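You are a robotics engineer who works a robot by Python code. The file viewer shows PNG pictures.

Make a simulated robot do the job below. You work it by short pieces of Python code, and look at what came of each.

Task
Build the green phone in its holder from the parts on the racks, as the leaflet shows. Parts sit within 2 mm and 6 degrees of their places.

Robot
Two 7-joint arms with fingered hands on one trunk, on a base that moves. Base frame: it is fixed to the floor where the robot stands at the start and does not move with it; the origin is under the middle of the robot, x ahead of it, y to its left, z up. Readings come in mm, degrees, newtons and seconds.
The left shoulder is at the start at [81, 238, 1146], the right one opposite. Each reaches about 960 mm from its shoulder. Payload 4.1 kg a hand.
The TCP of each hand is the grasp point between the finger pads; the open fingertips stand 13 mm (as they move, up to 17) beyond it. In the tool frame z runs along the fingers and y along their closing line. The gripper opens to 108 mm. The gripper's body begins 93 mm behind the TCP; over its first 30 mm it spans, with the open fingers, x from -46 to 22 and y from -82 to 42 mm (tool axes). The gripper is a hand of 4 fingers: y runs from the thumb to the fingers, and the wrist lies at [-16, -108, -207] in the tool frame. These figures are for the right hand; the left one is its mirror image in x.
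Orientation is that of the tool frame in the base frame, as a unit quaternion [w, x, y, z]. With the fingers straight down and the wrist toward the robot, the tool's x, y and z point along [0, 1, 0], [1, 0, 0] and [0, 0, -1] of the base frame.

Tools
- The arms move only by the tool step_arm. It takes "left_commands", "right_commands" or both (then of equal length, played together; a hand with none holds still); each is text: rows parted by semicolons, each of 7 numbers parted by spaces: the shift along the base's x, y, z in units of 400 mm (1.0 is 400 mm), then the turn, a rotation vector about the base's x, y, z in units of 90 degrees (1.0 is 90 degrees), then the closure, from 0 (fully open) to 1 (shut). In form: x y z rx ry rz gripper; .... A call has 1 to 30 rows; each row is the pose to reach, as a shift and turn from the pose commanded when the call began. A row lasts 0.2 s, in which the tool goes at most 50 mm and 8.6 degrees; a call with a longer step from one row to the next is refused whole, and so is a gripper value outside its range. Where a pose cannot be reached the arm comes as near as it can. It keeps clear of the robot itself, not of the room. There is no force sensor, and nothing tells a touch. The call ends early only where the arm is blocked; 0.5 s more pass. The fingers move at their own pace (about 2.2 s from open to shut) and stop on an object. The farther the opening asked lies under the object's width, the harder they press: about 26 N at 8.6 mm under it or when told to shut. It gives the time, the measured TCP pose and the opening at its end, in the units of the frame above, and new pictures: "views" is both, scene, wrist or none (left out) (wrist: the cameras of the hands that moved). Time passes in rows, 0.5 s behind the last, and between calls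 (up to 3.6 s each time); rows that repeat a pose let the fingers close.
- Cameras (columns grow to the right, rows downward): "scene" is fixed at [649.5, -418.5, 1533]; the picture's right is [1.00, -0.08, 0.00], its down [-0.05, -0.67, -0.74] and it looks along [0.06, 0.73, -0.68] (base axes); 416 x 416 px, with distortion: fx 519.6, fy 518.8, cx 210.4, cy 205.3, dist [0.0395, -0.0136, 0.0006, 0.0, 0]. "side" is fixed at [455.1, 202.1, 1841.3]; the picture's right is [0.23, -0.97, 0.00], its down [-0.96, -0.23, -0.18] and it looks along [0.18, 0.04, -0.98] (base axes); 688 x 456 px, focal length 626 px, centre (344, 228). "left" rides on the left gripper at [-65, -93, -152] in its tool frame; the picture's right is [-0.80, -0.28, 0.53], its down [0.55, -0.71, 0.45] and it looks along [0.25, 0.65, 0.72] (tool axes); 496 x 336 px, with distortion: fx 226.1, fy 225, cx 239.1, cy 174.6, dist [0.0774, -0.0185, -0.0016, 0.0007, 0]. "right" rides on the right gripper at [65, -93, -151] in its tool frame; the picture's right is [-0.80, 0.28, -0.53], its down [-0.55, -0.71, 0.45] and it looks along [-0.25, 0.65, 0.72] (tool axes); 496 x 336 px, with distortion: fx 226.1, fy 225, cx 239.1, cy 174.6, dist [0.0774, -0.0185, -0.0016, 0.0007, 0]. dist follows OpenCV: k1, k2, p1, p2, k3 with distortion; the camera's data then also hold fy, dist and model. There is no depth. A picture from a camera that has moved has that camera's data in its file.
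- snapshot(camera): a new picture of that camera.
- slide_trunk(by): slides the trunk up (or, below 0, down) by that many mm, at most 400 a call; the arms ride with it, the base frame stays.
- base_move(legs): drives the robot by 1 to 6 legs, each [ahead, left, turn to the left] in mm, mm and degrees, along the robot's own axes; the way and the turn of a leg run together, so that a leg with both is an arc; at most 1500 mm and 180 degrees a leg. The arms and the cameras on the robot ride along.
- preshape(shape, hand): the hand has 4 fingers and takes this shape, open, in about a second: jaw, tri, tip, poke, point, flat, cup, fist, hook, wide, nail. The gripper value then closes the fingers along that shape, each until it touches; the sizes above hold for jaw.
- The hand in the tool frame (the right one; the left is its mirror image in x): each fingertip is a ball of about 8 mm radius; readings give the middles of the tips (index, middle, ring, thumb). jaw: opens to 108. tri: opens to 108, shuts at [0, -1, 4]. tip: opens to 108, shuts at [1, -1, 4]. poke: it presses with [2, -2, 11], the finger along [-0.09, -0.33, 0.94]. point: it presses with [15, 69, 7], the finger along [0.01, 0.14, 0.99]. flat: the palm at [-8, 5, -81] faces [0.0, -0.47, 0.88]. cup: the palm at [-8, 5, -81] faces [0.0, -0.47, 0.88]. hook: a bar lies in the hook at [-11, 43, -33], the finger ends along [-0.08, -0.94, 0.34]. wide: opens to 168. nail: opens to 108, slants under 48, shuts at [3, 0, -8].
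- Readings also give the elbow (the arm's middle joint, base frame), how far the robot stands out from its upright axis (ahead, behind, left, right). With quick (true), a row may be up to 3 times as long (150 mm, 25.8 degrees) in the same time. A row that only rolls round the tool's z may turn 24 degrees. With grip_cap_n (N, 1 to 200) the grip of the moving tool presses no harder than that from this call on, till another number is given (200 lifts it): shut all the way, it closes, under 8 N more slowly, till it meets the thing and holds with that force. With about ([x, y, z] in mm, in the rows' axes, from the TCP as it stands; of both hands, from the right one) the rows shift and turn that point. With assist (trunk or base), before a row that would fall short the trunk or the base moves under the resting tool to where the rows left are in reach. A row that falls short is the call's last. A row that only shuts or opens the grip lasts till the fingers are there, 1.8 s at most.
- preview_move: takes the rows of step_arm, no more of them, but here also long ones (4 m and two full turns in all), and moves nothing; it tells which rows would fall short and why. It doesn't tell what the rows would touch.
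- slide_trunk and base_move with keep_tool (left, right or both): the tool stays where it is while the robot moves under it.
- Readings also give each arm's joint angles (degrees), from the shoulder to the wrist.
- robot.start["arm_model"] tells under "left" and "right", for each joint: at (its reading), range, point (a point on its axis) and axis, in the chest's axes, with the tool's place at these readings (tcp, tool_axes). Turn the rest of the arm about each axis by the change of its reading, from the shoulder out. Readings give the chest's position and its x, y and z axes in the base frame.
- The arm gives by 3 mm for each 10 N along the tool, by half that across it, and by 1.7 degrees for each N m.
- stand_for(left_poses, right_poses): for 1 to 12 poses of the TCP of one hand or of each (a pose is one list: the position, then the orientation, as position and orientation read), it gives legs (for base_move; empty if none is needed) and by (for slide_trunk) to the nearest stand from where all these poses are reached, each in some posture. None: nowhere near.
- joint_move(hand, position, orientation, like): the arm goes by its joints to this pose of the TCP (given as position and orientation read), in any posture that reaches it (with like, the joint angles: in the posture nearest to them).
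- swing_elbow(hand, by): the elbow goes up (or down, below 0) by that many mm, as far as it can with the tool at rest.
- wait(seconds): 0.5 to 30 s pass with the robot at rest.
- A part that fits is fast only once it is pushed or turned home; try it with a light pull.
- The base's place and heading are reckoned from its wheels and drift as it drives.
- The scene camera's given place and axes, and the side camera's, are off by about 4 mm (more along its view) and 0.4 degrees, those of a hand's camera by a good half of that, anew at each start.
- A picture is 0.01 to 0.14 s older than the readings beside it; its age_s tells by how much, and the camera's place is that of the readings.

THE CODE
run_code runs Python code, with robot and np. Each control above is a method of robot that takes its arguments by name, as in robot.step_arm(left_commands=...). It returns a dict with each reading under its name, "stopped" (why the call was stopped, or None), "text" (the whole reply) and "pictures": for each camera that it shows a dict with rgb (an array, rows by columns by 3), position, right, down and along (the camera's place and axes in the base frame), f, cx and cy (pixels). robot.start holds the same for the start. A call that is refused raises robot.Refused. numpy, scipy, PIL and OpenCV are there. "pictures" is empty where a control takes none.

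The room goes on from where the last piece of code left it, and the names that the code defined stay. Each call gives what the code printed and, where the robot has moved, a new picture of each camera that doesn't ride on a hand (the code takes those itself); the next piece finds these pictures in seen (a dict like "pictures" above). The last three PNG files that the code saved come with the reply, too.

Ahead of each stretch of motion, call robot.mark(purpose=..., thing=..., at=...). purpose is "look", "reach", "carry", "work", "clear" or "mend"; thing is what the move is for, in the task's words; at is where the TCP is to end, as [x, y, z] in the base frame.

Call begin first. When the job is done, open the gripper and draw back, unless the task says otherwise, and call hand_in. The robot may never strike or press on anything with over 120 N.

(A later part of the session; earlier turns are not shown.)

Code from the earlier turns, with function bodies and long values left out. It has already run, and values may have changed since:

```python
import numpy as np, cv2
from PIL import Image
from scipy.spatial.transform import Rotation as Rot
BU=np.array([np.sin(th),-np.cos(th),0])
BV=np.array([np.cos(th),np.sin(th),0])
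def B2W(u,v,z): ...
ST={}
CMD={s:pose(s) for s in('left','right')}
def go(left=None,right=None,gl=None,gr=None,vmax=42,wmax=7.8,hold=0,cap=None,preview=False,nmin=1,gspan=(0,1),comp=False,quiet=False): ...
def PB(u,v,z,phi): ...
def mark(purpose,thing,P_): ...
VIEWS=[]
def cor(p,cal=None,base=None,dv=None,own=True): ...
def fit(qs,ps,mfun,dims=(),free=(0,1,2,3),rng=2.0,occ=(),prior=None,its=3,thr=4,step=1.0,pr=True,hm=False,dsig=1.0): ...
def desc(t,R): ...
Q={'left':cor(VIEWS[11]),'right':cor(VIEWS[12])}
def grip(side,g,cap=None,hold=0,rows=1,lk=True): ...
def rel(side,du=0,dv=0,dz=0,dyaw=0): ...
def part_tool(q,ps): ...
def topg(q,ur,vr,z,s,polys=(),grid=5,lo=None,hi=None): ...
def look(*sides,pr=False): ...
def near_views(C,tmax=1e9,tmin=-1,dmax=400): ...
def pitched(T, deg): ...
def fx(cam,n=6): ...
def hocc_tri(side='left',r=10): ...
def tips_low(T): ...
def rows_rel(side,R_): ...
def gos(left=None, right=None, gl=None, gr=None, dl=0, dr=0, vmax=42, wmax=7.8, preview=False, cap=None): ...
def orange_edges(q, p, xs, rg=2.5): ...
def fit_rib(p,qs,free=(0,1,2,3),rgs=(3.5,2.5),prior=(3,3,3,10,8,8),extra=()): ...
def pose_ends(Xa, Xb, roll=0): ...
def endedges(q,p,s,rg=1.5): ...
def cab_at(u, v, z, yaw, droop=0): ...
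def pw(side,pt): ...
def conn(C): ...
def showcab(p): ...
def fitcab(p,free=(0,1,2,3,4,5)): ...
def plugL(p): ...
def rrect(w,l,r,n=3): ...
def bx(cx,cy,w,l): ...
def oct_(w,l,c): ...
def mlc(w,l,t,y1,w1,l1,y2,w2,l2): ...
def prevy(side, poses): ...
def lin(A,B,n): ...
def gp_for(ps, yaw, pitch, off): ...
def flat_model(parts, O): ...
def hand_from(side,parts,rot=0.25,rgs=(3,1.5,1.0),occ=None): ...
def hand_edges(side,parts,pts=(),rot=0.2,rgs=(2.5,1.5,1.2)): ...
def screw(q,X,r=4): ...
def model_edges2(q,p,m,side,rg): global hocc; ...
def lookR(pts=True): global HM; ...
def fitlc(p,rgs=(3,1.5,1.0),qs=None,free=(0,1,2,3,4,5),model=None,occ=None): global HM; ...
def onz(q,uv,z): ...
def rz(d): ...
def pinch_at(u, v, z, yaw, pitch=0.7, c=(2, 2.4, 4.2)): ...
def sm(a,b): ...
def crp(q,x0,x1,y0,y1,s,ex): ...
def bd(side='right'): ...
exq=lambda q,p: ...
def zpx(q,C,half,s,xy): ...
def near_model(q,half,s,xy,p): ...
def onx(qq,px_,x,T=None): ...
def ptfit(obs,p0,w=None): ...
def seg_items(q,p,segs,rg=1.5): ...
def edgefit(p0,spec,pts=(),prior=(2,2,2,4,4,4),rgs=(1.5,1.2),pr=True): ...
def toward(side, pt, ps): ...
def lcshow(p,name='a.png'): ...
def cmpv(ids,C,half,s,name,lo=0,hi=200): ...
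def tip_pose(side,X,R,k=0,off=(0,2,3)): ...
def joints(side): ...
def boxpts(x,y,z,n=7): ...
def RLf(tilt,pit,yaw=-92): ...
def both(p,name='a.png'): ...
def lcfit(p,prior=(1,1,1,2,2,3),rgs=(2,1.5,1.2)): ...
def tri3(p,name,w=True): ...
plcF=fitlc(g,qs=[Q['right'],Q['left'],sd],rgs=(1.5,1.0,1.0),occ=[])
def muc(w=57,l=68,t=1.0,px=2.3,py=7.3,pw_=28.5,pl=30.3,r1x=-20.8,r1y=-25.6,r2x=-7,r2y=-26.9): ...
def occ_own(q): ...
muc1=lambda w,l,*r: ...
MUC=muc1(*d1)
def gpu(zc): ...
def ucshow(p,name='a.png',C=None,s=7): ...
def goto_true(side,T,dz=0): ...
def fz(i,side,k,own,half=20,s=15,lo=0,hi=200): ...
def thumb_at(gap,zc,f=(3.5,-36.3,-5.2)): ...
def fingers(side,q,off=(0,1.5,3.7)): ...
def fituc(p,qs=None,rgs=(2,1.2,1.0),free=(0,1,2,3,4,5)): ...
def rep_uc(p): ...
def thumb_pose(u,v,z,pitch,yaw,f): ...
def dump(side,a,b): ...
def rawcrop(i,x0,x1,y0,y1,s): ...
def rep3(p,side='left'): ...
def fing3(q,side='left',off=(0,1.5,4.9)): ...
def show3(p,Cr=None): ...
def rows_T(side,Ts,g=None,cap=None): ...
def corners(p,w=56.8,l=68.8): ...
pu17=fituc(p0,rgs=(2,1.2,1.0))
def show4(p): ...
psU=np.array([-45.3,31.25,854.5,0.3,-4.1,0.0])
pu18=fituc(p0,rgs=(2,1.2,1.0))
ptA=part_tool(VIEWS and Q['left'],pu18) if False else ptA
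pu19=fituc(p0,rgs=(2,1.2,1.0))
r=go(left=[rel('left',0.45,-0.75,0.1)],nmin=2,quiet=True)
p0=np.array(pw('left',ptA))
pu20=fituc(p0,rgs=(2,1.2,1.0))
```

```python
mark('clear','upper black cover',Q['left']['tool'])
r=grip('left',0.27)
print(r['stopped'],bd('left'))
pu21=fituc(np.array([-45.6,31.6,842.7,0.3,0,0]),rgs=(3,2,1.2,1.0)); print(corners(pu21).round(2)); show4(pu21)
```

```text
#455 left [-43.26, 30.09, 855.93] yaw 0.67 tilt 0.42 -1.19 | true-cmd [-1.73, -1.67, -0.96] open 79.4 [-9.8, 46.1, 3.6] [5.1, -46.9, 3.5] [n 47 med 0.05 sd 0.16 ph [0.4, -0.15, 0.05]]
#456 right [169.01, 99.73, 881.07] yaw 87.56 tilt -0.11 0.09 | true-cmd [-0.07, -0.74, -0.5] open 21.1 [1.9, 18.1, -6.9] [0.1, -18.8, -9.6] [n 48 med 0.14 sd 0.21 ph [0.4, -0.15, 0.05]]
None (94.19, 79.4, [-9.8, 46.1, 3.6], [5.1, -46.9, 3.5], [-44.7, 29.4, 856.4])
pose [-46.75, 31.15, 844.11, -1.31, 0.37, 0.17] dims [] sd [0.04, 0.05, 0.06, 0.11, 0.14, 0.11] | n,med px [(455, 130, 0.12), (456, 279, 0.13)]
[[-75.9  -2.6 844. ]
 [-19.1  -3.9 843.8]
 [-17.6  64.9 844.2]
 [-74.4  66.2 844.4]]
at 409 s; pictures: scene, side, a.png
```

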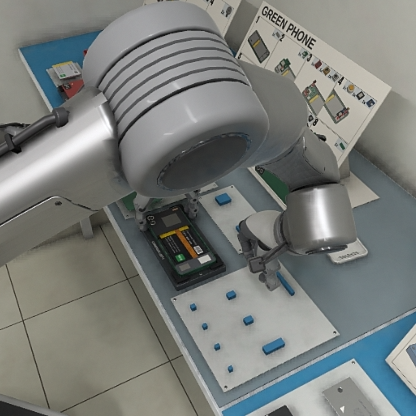

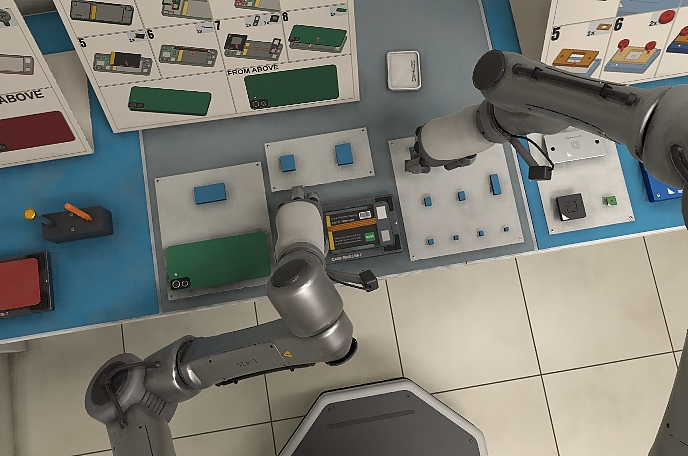

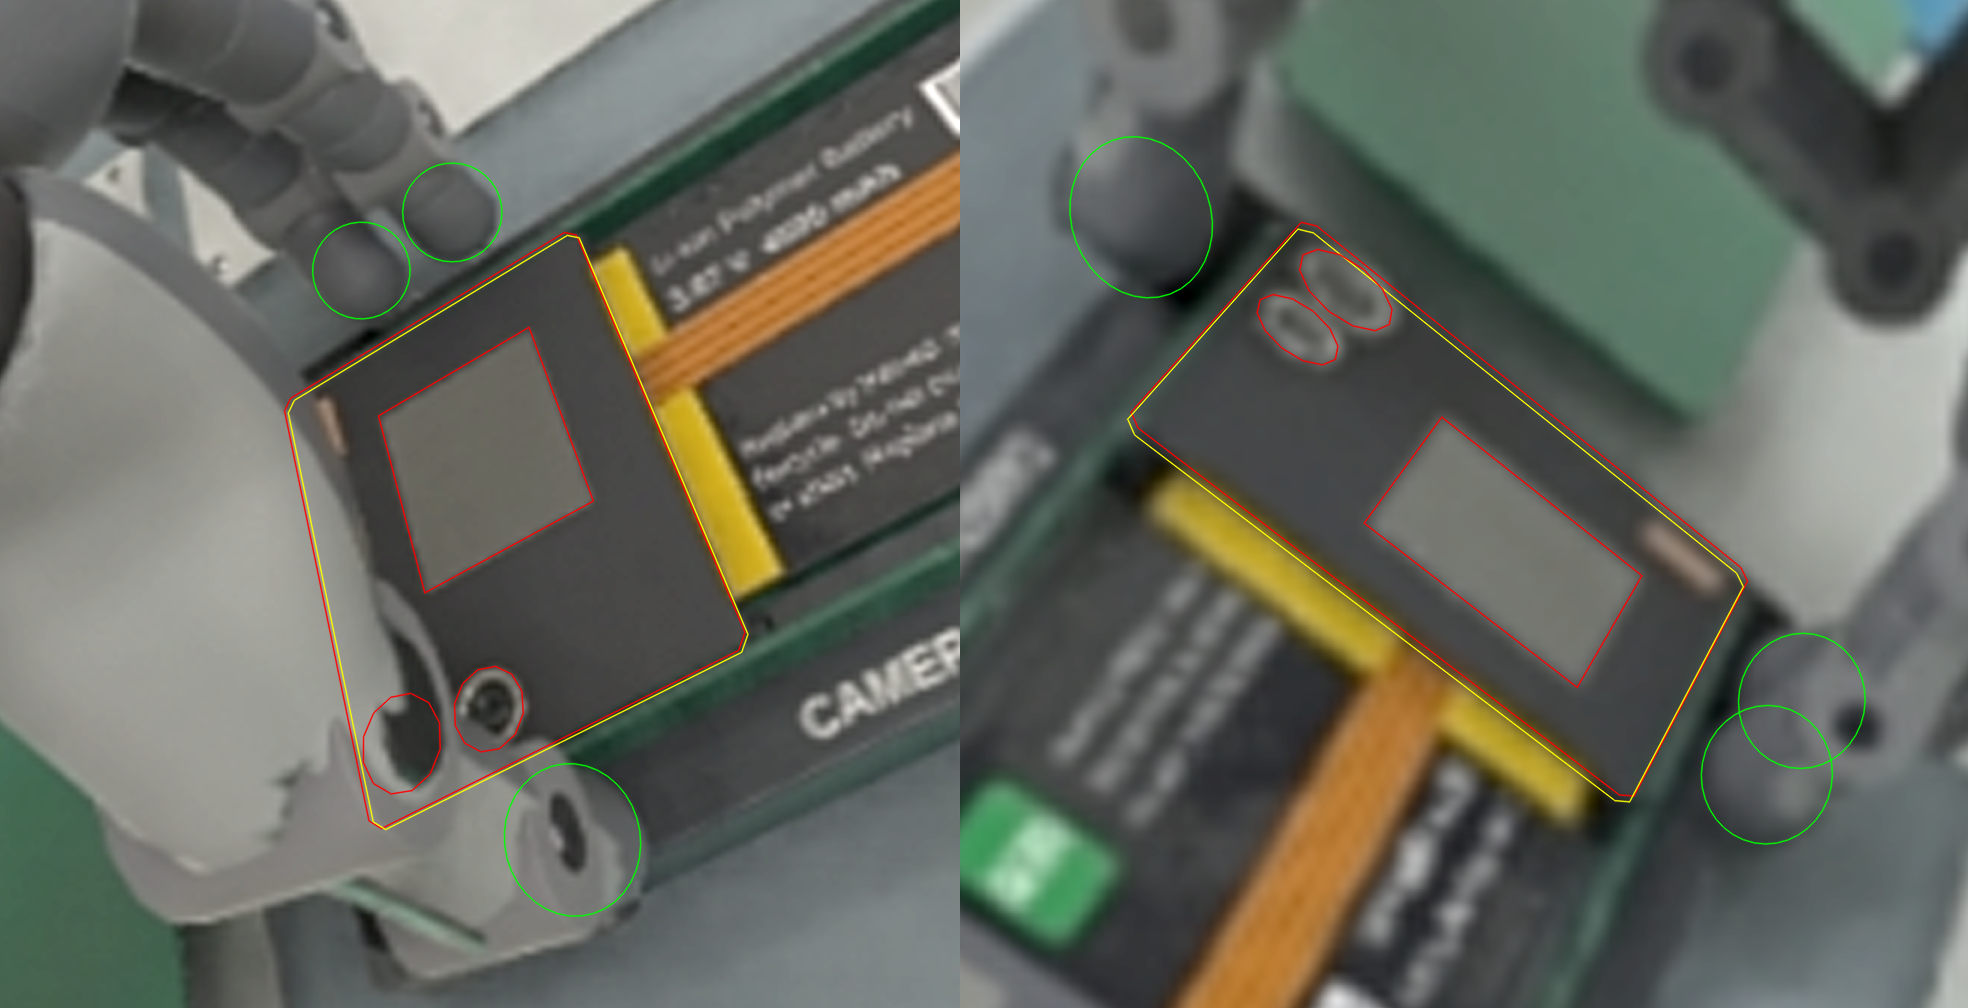

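```python
try:
    _=fitlc(np.array(plcF,float).copy())
except Exception as e: print('lc',e)
Tp=pitched(PB(-44.5,30.2,862.3,-0.6),1.2); print(desc(*Tp))
mark('mend','upper black cover',Tp)
c=goto_true('left',Tp); c=(c[0]-[0,0,1.0],c[1])
r=go(left=[rel('left',0,0,7.5),(c[0]+[0,0,2.5],c[1]),c],gl=0.70,nmin=7,gspan=(0.3,0.9),cap=10,quiet=True); print(r['stopped'],bd('left'),ST['left_fingertips'])
look('left','right')
def fituc3(p,rgs=(2,1.2,1.0),free=(0,1,2,3,4,5)):
    for rg in rgs: p,_=fit([Q['left'],Q['right']],p,lambda:MUC,free=free,rng=rg,hm=True,occ=hocc_tri('left',9),pr=(rg==rgs[-1]))
    return p
pu22=fituc3(pu21.copy()); rep3(pu22); print(corners(pu22).round(2)); show4(pu22)
```

```text
pose [71.73, 31.89, 842.64, 0.06, -0.59, 1.82] dims [] sd [0.02, 0.04, 0.04, 0.05, 0.09, 0.21] | n,med px [(456, 207, 0.23), (455, 284, 0.13)]
[-44.5, 30.2, 862.3] yaw -0.60 tilt 1.20 -0.01
None (48.68, 32.7, [-9.1, 23.2, 4.2], [1.5, -24.3, 3.0], [-46.1, 28.6, 861.0]) [[-9.1, 23.2, 4.2], [9.0, 23.7, 3.9], [27.0, -7.9, -59.9], [1.5, -24.3, 3.0]]
#457 left [-44.4, 29.57, 861.84] yaw -0.33 tilt 0.86 0.19 | true-cmd [-1.62, -2.3, -0.42] open 32.7 [-9.1, 23.2, 4.2] [1.5, -24.3, 3.0] [n 47 med 0.05 sd 0.17 ph [0.4, -0.15, 0.05]]
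#458 right [169.03, 99.73, 881.03] yaw 87.58 tilt -0.11 0.10 | true-cmd [-0.06, -0.73, -0.54] open 21.1 [1.9, 18.1, -6.9] [0.1, -18.8, -9.6] [n 53 med 0.13 sd 0.22 ph [0.4, -0.15, 0.05]]
pose [-46.84, 31.0, 844.09, -1.04, 0.18, -0.03] dims [] sd [0.04, 0.05, 0.07, 0.12, 0.18, 0.14] | n,med px [(457, 132, 0.12), (458, 226, 0.13)]
index bench [-35.2  54.3 854.3] part frame [11.2 23.6 10.1]
middle bench [-53.3  54.9 854.7] part frame [-6.9 23.8 10.5]
thumb bench [-46.    6.9 854.8] part frame [  1.2 -24.1  10.8]
[[-75.9  -2.9 844. ]
 [-19.1  -3.9 844. ]
 [-17.8  64.9 844.2]
 [-74.6  65.9 844.2]]
at 412 s; pictures: scene, side, a.png
```

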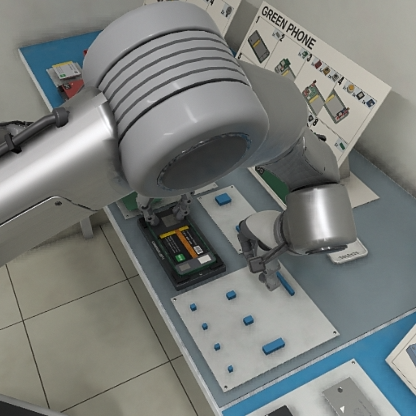

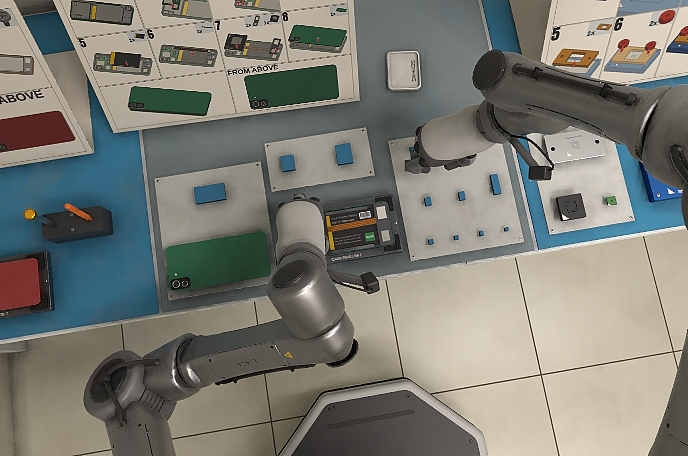

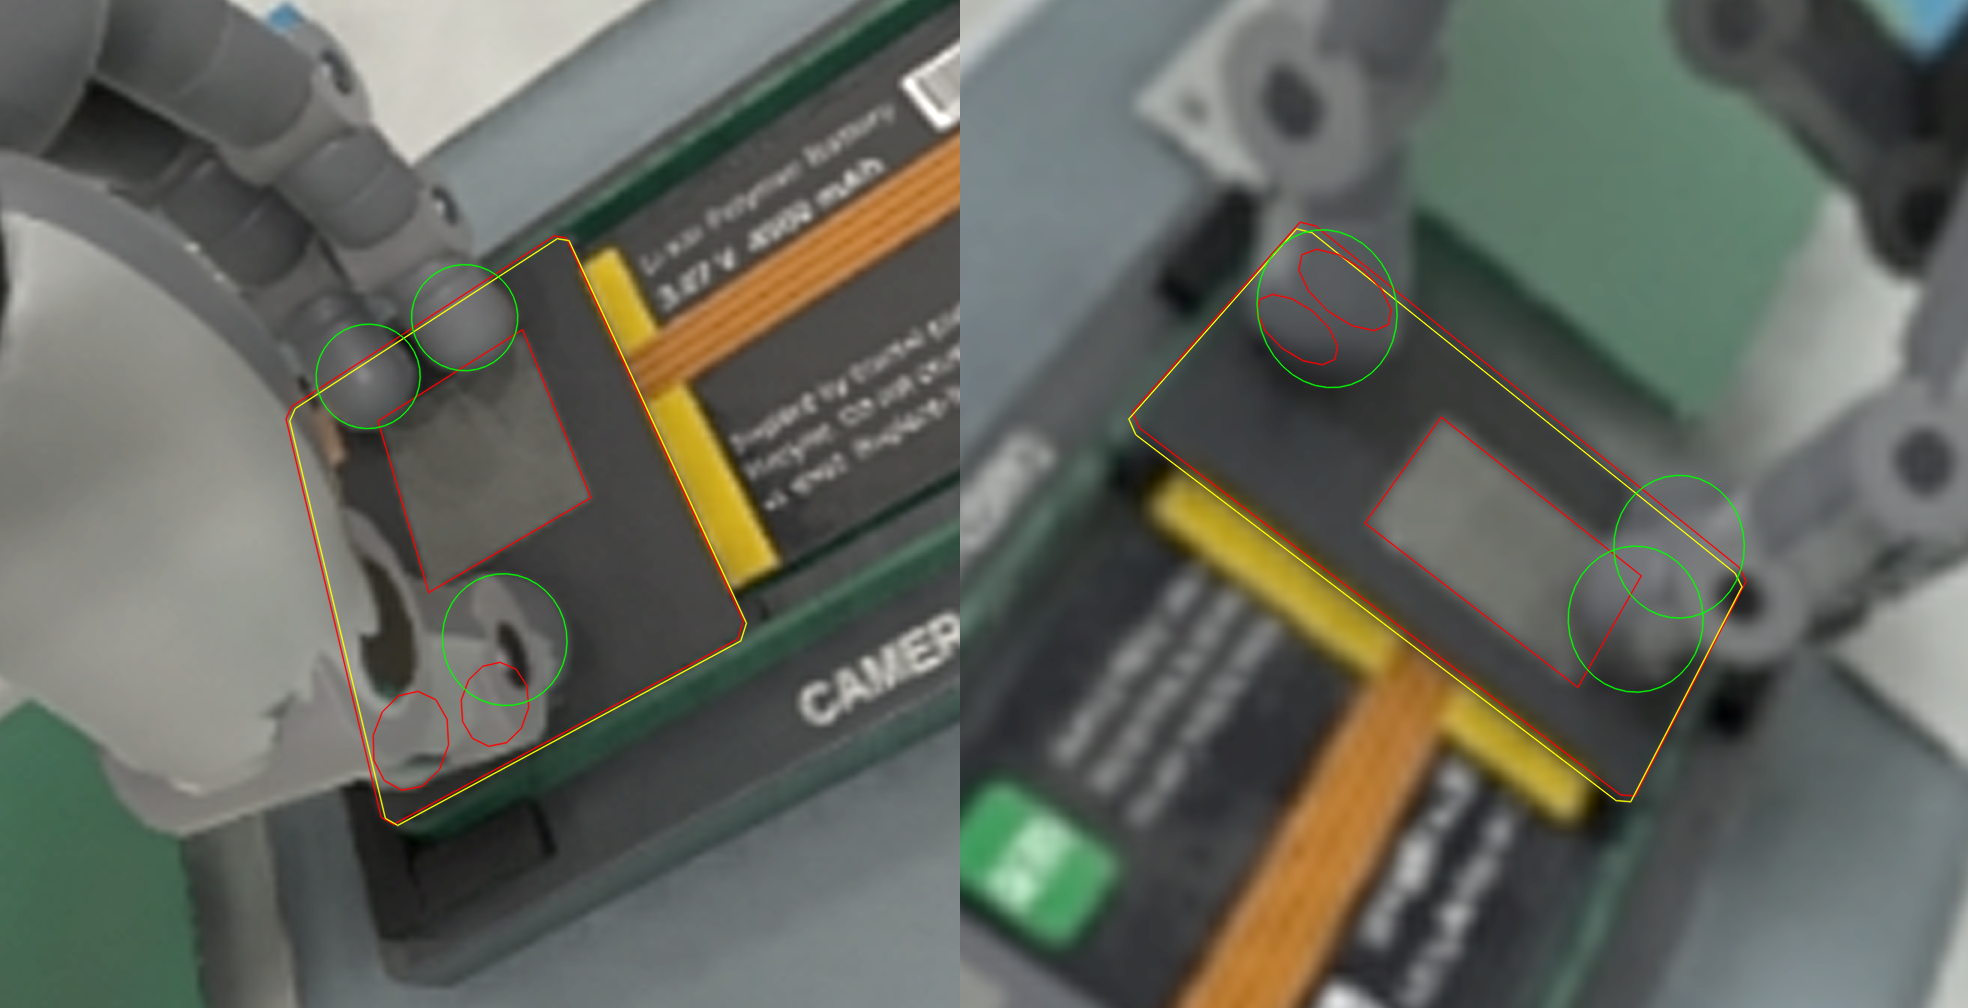

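```python
def planar(side,piv,du,dv,dz,dyaw,base=None):
    p,R=base or CMD[side]; t=Q[side]['tool'][0]; Rz=Rot.from_euler('z',dyaw,degrees=True).as_matrix()
    d=Rz@(t-piv)-(t-piv)
    return (p+d+du*BU+dv*BV+[0,0,dz],Rz@R)
piv=B2W(*pu22[:3])
Ts=[planar('left',piv,0,0,z,0) for z in(-1.2,-2.2,-2.5)]+[planar('left',piv,1.8*f,0.9*f,-2.5-0.4*f,1.7*f) for f in(0.2,0.5,0.8,1.0)]
mark('mend','upper black cover',Ts[-1])
r=rows_T('left',Ts); print(r['stopped'],bd('left'),ST['left_fingertips'])
look('left','right')
pu23=fituc3(np.array([-45.9,31.4,843.5,-0.3,0,0]),rgs=(3,2,1.2,1.0)); rep3(pu23); print(corners(pu23).round(2)); show4(pu23)
```

```text
None (50.01, 31.0, [-9.1, 23.2, 4.2], [2.7, -25.4, 4.1], [-44.5, 30.6, 859.6]) [[-9.1, 23.2, 4.2], [9.0, 23.7, 3.9], [27.0, -7.9, -59.9], [2.7, -25.4, 4.1]]
#459 left [-43.51, 30.58, 860.59] yaw 0.70 tilt 0.92 0.25 | true-cmd [-2.58, -2.26, 1.23] open 31.0 [-9.1, 23.2, 4.2] [2.7, -25.4, 4.1] [n 47 med 0.06 sd 0.16 ph [0.4, -0.15, 0.05]]
#460 right [168.98, 99.72, 880.88] yaw 87.59 tilt -0.13 0.11 | true-cmd [-0.11, -0.74, -0.7] open 21.1 [1.9, 18.1, -6.9] [0.1, -18.8, -9.6] [n 52 med 0.12 sd 0.21 ph [0.4, -0.15, 0.05]]
pose [-46.03, 31.31, 843.24, -0.52, 0.52, 0.77] dims [] sd [0.04, 0.06, 0.07, 0.12, 0.19, 0.14] | n,med px [(459, 131, 0.12), (460, 222, 0.13)]
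index bench [-34.8  55.5 853. ] part frame [10.9 24.4  9.7]
middle bench [-52.9  55.8 853.4] part frame [-7.2 24.5  9.9]
thumb bench [-46.    6.8 852.4] part frame [  0.2 -24.4   9.4]
[[-74.7  -2.8 843.3]
 [-17.9  -3.3 842.5]
 [-17.3  65.5 843.2]
 [-74.1  66.  843.9]]
at 413 s; pictures: scene, side, a.png
```

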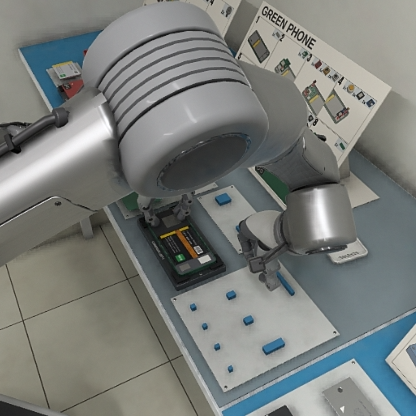

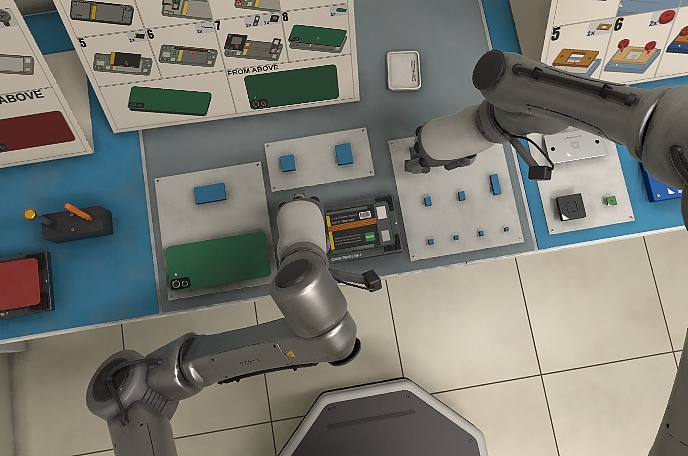

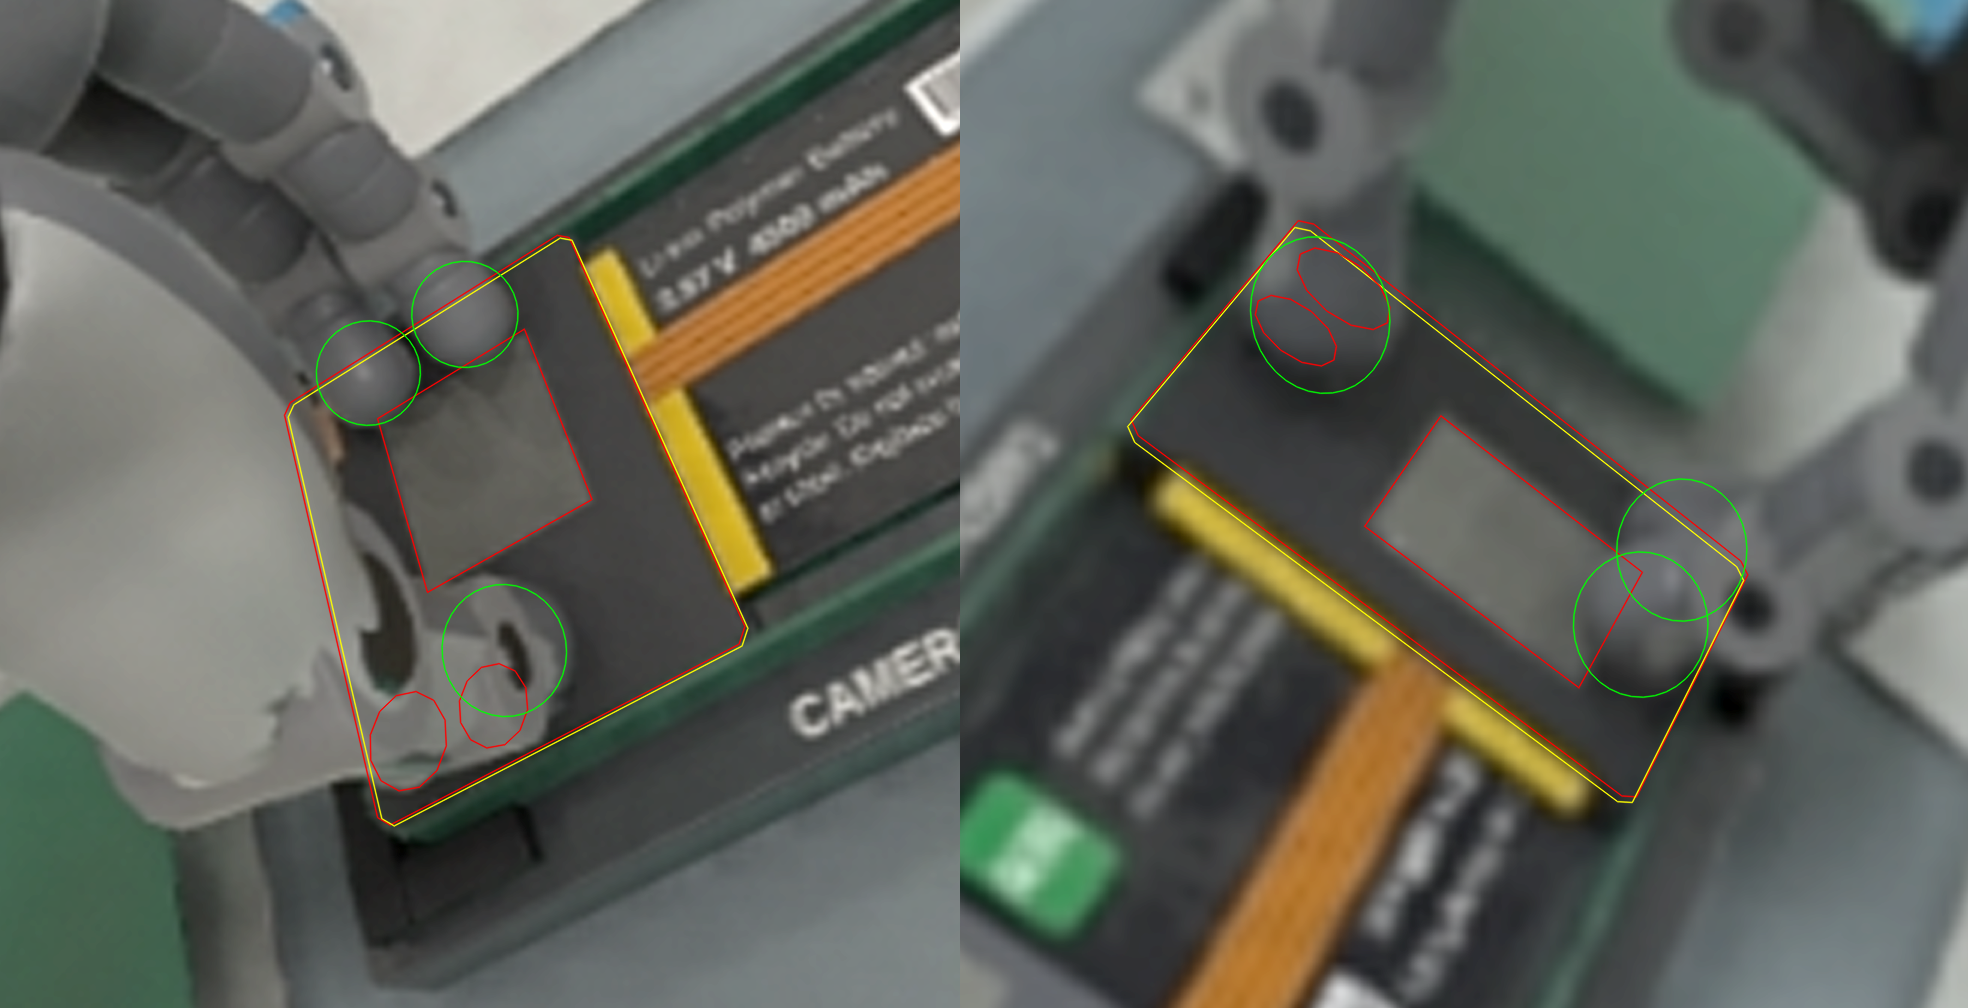

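```python
piv=B2W(*pu23[:3])
Ts=[planar('left',piv,1.1*f,0.35*f,-0.9*min(1,f*1.5),0.9*f) for f in(0.3,0.7,1.0)]
r=rows_T('left',Ts); print(r['stopped'],bd('left'),ST['left_fingertips'])
look('left','right')
pu24=fituc3(np.array([-45.4,31.5,842.9,0,0,0]),rgs=(3,2,1.2,1.0)); rep3(pu24); print(corners(pu24).round(2)); show4(pu24)
```

```text
None (49.49, 34.6, [-9.1, 23.2, 4.2], [1.6, -25.1, 3.0], [-42.9, 31.2, 860.0]) [[-9.1, 23.2, 4.2], [9.0, 23.7, 3.9], [27.0, -7.9, -59.9], [1.6, -25.1, 3.0]]
#461 left [-42.26, 31.06, 859.89] yaw 1.84 tilt 0.91 0.43 | true-cmd [-2.44, -2.17, 1.43] open 34.6 [-9.1, 23.2, 4.2] [1.6, -25.1, 3.0] [n 48 med 0.06 sd 0.17 ph [0.4, -0.15, 0.05]]
#462 right [169.06, 99.5, 881.21] yaw 87.60 tilt -0.11 0.11 | true-cmd [-0.02, -0.96, -0.36] open 21.1 [1.9, 18.1, -6.9] [0.1, -18.8, -9.6] [n 48 med 0.11 sd 0.21 ph [0.4, -0.15, 0.05]]
pose [-45.87, 31.36, 843.24, -0.53, 0.56, 0.72] dims [] sd [0.04, 0.06, 0.07, 0.12, 0.2, 0.14] | n,med px [(461, 130, 0.12), (462, 228, 0.12)]
index bench [-34.   56.2 852.3] part frame [11.5 25.   9. ]
middle bench [-52.1  56.1 852.8] part frame [-6.6 24.7  9.2]
thumb bench [-43.2   7.5 852.8] part frame [  2.8 -23.7   9.8]
[[-74.6  -2.8 843.3]
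 [-17.8  -3.3 842.5]
 [-17.1  65.5 843.2]
 [-73.9  66.  843.9]]
at 414 s; pictures: scene, side, a.png
```

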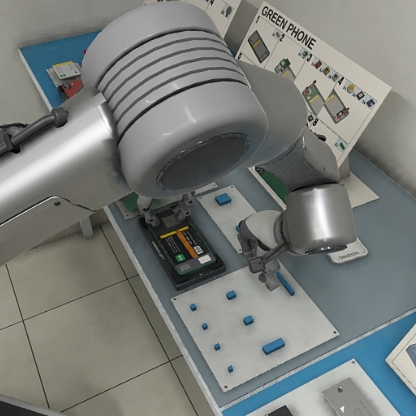

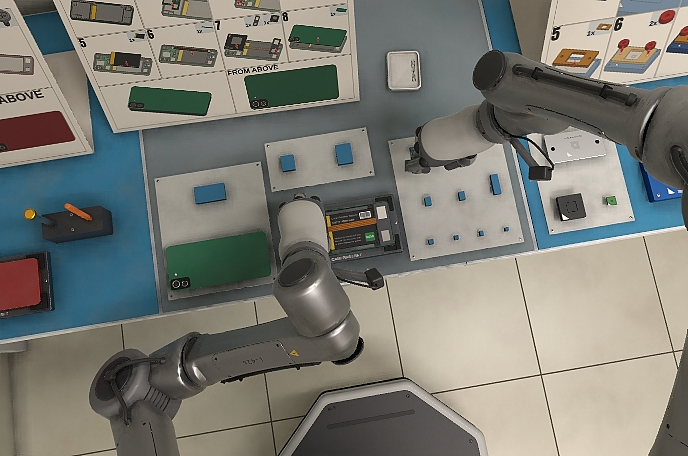

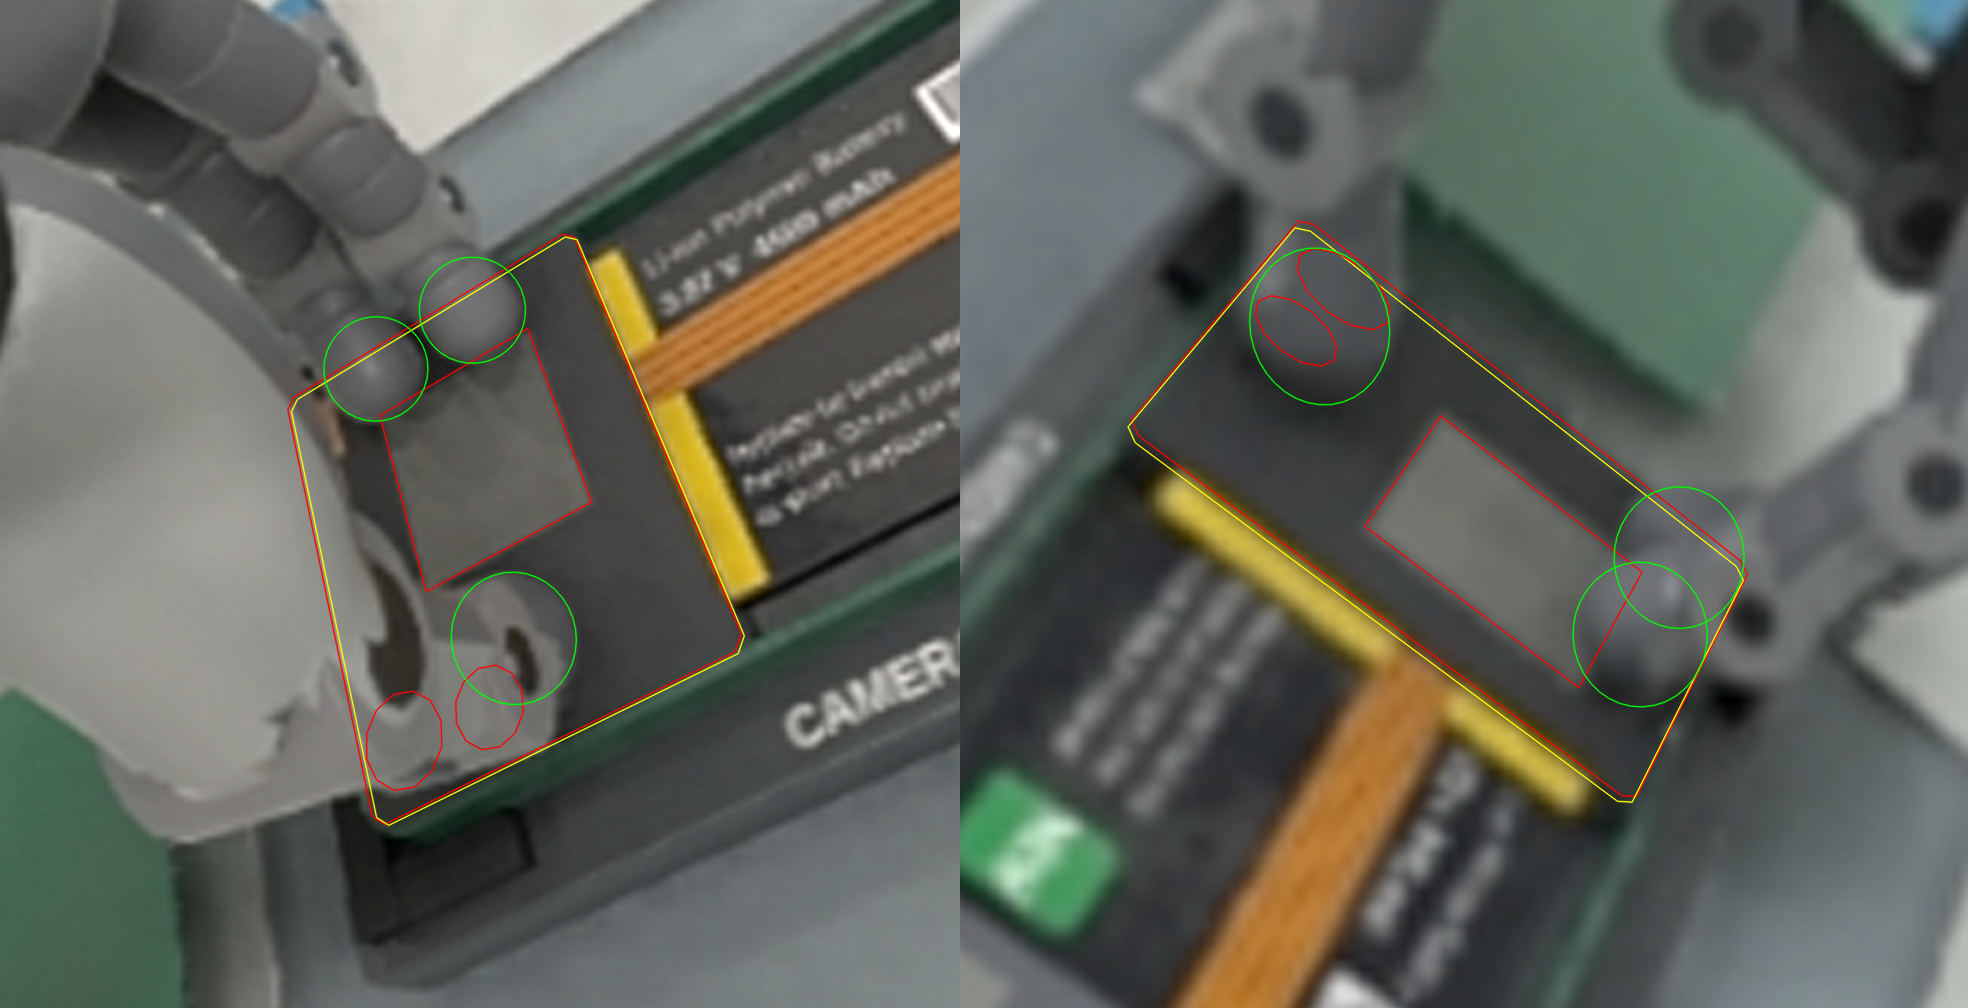

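```python
for qs,nm in(([Q['left']],'left only'),([Q['right']],'right only')):
    for z in (842.5,843.0,843.5):
        p=np.array([-45.8,31.4,z,-0.5,0,0])
        for rg in(2,1.2,1.0): p,_=fit(qs,p,lambda:MUC,free=(0,1,3),rng=rg,hm=True,occ=hocc_tri('left',9),pr=(rg==1.0))
p=pu24.copy()
for rg in(1.2,1.0): p,_=fit([Q['left']],p,lambda:MUC,free=(0,1,2,3,4,5),rng=rg,hm=True,occ=hocc_tri('left',9),pr=(rg==1.0))
ur,vr=(-85,5),(-12,76)
bx_=[(4.4-81.3,4.4+81.3,31.95-36.7,31.95+36.7),(-74.7,83.5,-3.3,66.7)]
a=topg(Q['left'],ur,vr,842.5,11,bx_,grid=10,lo=0,hi=130); b=topg(Q['right'],ur,vr,842.5,11,bx_,grid=10,lo=0,hi=130)
Image.fromarray(np.hstack([a,b])).save('a.png')
```

```text
pose [-46.0, 31.39, 842.5, -0.26, 0.0, 0.0] dims [] sd [0.03, 0.07, 0.11] | n,med px [(461, 129, 0.12)]
pose [-45.85, 31.2, 843.0, -0.28, 0.0, 0.0] dims [] sd [0.03, 0.07, 0.11] | n,med px [(461, 129, 0.12)]
pose [-45.7, 30.99, 843.5, -0.3, 0.0, 0.0] dims [] sd [0.03, 0.07, 0.11] | n,med px [(461, 130, 0.12)]
pose [-46.7, 31.36, 842.5, -0.26, 0.0, 0.0] dims [] sd [0.08, 0.07, 0.24] | n,med px [(462, 230, 0.13)]
pose [-45.96, 31.4, 843.0, -0.33, 0.0, 0.0] dims [] sd [0.08, 0.07, 0.24] | n,med px [(462, 228, 0.12)]
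pose [-45.21, 31.42, 843.5, -0.32, 0.0, 0.0] dims [] sd [0.08, 0.07, 0.24] | n,med px [(462, 226, 0.13)]
pose [-45.53, 30.92, 843.23, -0.4, 0.36, -1.99] dims [] sd [0.35, 0.61, 0.87, 0.25, 0.8, 1.21] | n,med px [(461, 130, 0.11)]
at 414 s; pictures: a.png
```

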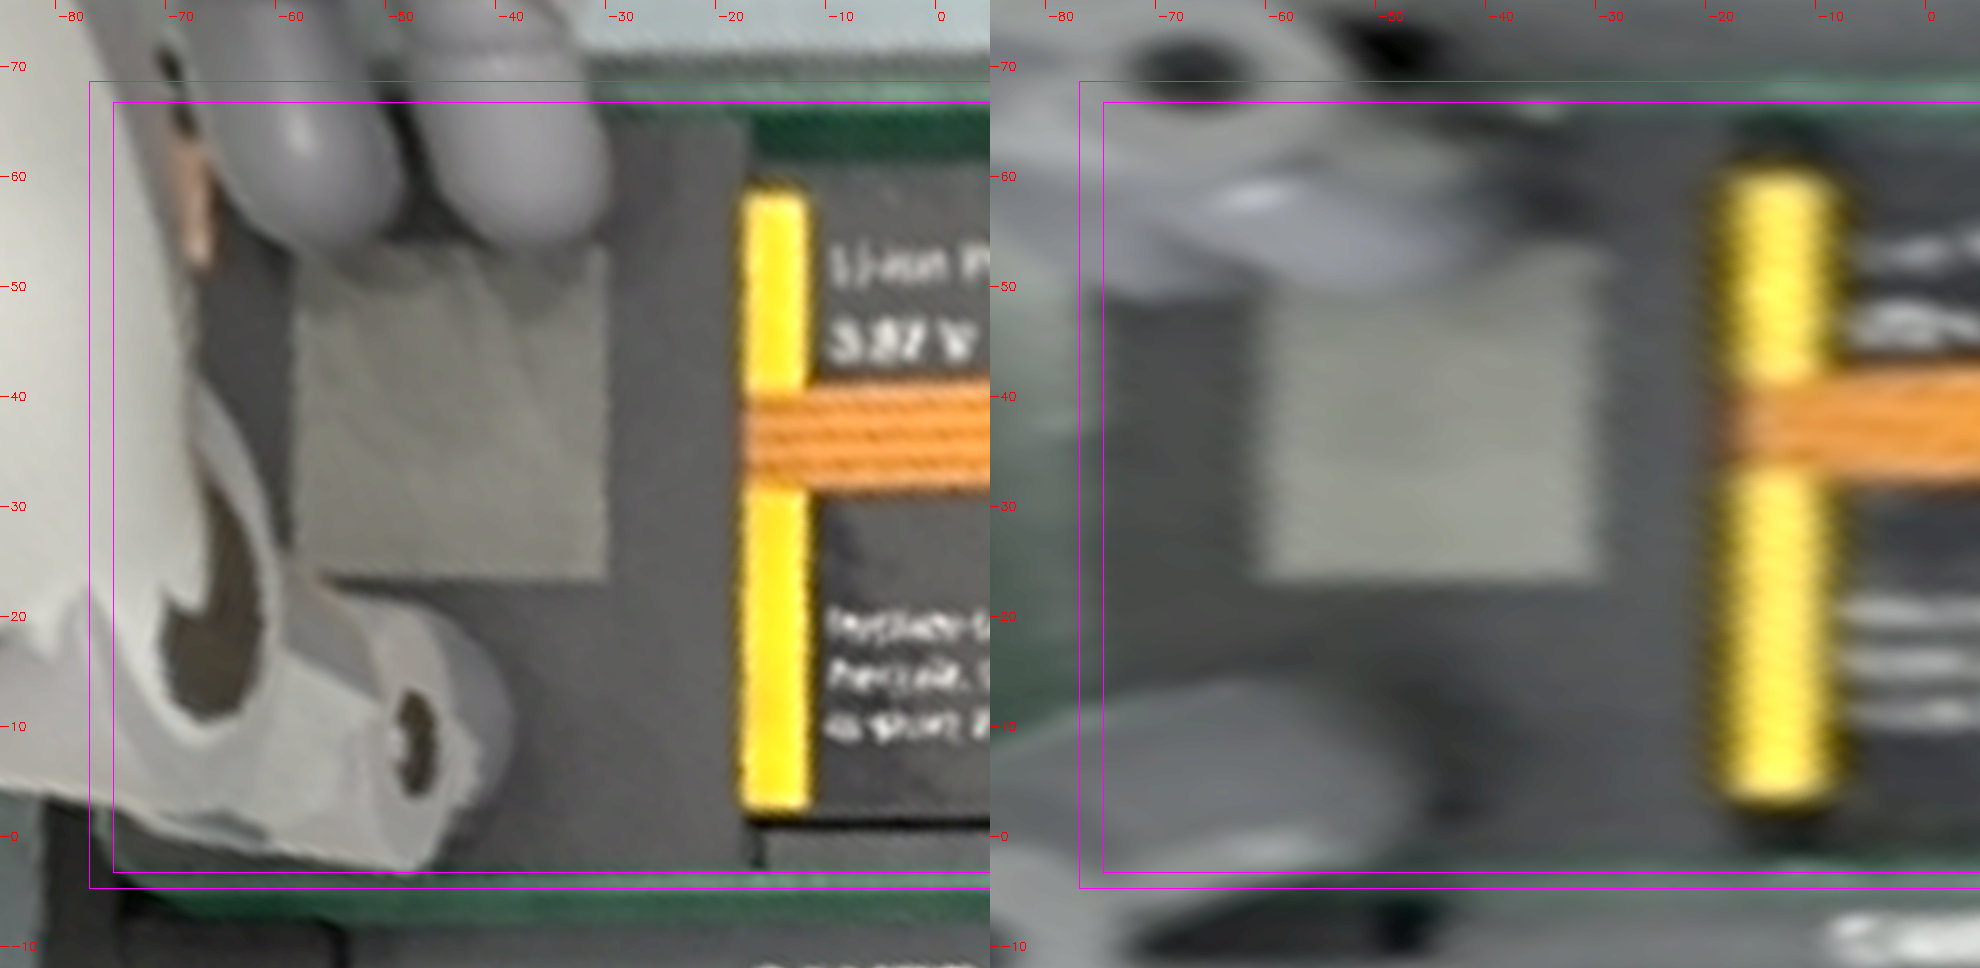

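```python
Cb=B2W(-202,17,832)
print(near_views(Cb)[:25])
print(near_views(Cb,tmin=205)[:25])
qs=fx('side')
a=topg(qs,(-300,-105),(-45,75),832,6,[],grid=10)
b=topg(Q['left'],(-300,-105),(-45,75),832,6,[],grid=10)
Image.fromarray(np.vstack([a,b])).save('a.png')
```

```text
[(188, 215, [-296.0, 64.0, 988.0]), (188, 216, [-296.0, 64.0, 988.0]), (189, 70, [-131.0, -37.0, 998.0]), (190, 66, [-129.0, -38.0, 999.0]), (190, 68, [-130.0, -39.0, 998.0]), (194, 64, [-131.0, -38.0, 1004.0]), (195, 190, [-307.0, 59.0, 992.0]), (196, 188, [-308.0, 60.0, 991.0]), (199, 72, [-131.0, -38.0, 1009.0]), (200, 62, [-139.0, -37.0, 1014.0]), (200, 65, [-275.0, 65.0, 1012.0]), (200, 67, [-275.0, 64.0, 1012.0]), (200, 69, [-275.0, 65.0, 1012.0]), (200, 71, [-275.0, 65.0, 1012.0]), (200, 80, [-275.0, 65.0, 1012.0]), (200, 82, [-275.0, 65.0, 1012.0]), (200, 88, [-275.0, 64.0, 1013.0]), (200, 92, [-275.0, 64.0, 1013.0]), (200, 124, [-275.0, 65.0, 1012.0]), (200, 176, [-275.0, 64.0, 1013.0]), (200, 178, [-275.0, 64.0, 1012.0]), (200, 180, [-275.0, 64.0, 1013.0]), (200, 186, [-275.0, 64.0, 1012.0]), (201, 61, [-276.0, 64.0, 1013.0]), (201, 63, [-275.0, 64.0, 1013.0])]
[(293, 451, [20.0, -63.0, 1006.0]), (293, 453, [20.0, -64.0, 1006.0]), (294, 455, [21.0, -64.0, 1005.0]), (296, 449, [21.0, -63.0, 1009.0]), (297, 447, [19.0, -65.0, 1013.0]), (297, 457, [22.0, -67.0, 1009.0]), (298, 459, [25.0, -65.0, 1007.0]), (299, 461, [28.0, -63.0, 1006.0]), (399, 365, [146.0, -19.0, 1024.0]), (400, 367, [147.0, -19.0, 1024.0])]
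at 414 s; pictures: a.png
```

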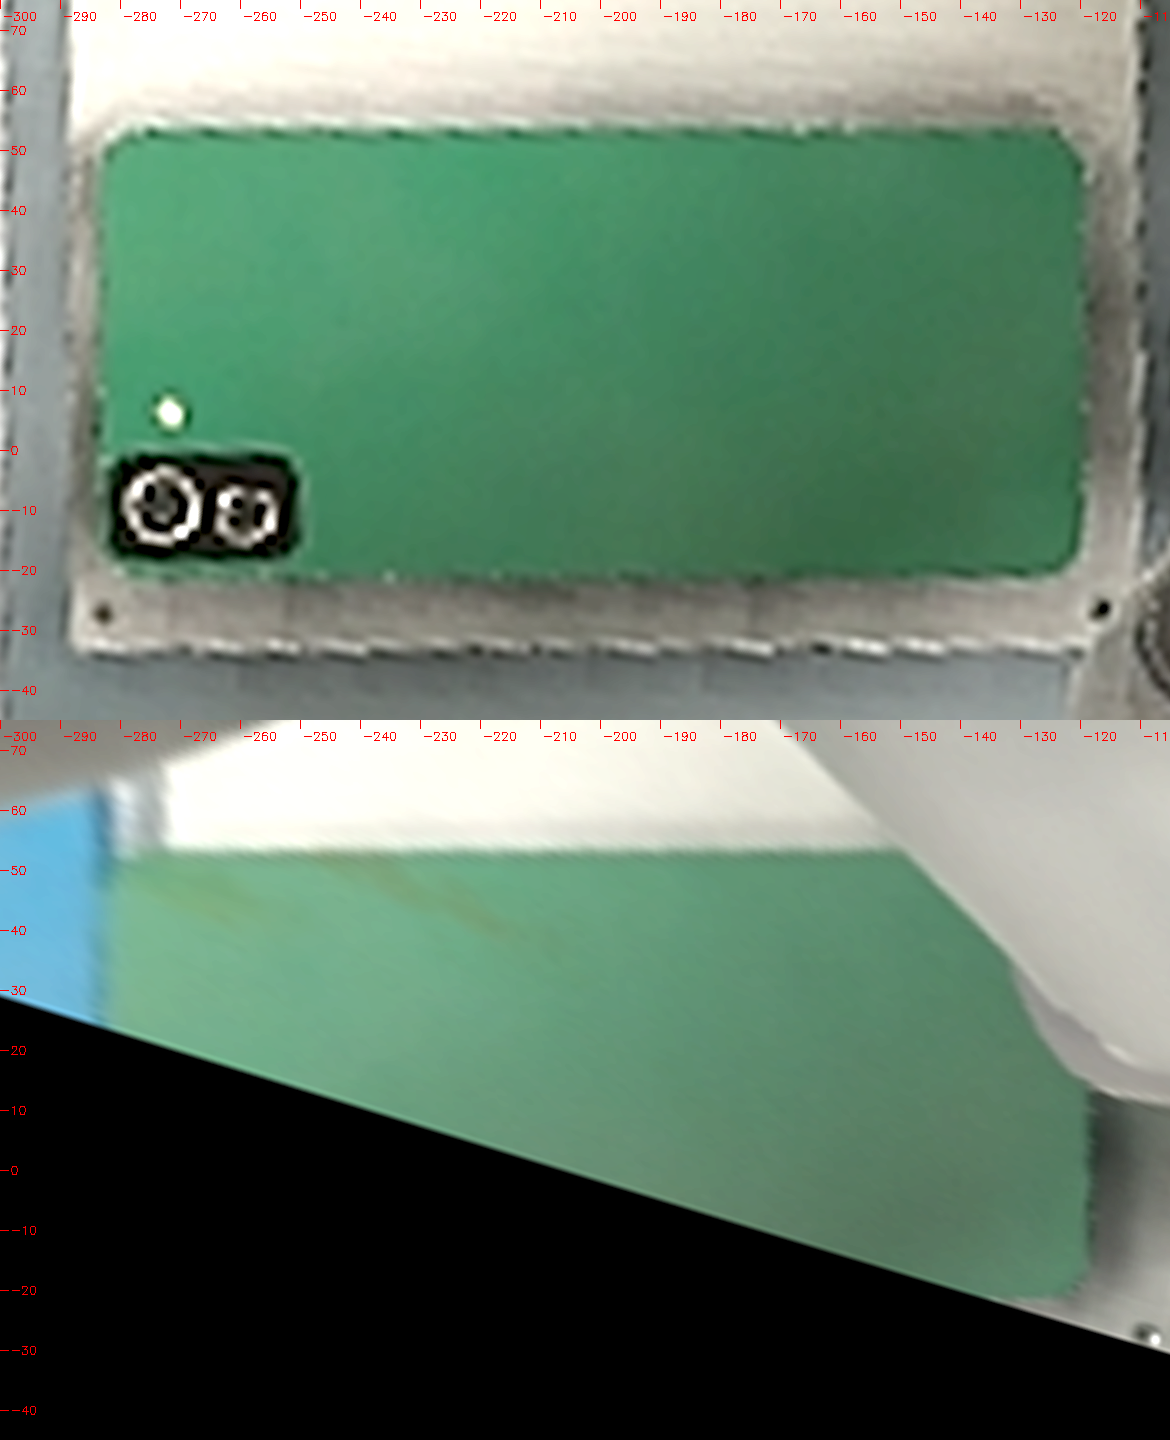

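```python
def rrect(w,l,r,n=2,c=(0,0)):
    P=[]
    for (sx,sy,a0) in((1,-1,-90),(1,1,0),(-1,1,90),(-1,-1,180)):
        for k in range(n+1):
            a=np.radians(a0+90*k/n); P.append((c[0]+sx*(w/2-r)+r*np.cos(a),c[1]+sy*(l/2-r)+r*np.sin(a)))
    return P
C=B2W(-202,16,832)
ims=[]
for i in (70,186,216,218):
    q=cor(VIEWS[i]); ims.append(np.array(Image.fromarray(q['rgb']).resize((992,672),Image.BICUBIC)))
    print(i,VIEWS[i]['cam'],VIEWS[i]['t'])
Image.fromarray(np.vstack([np.hstack(ims[:2]),np.hstack(ims[2:])])).save('a.png')
```

```text
70 right 58.1
186 left 149.1
216 left 193.8
218 left 195.2
at 414 s; pictures: a.png
```

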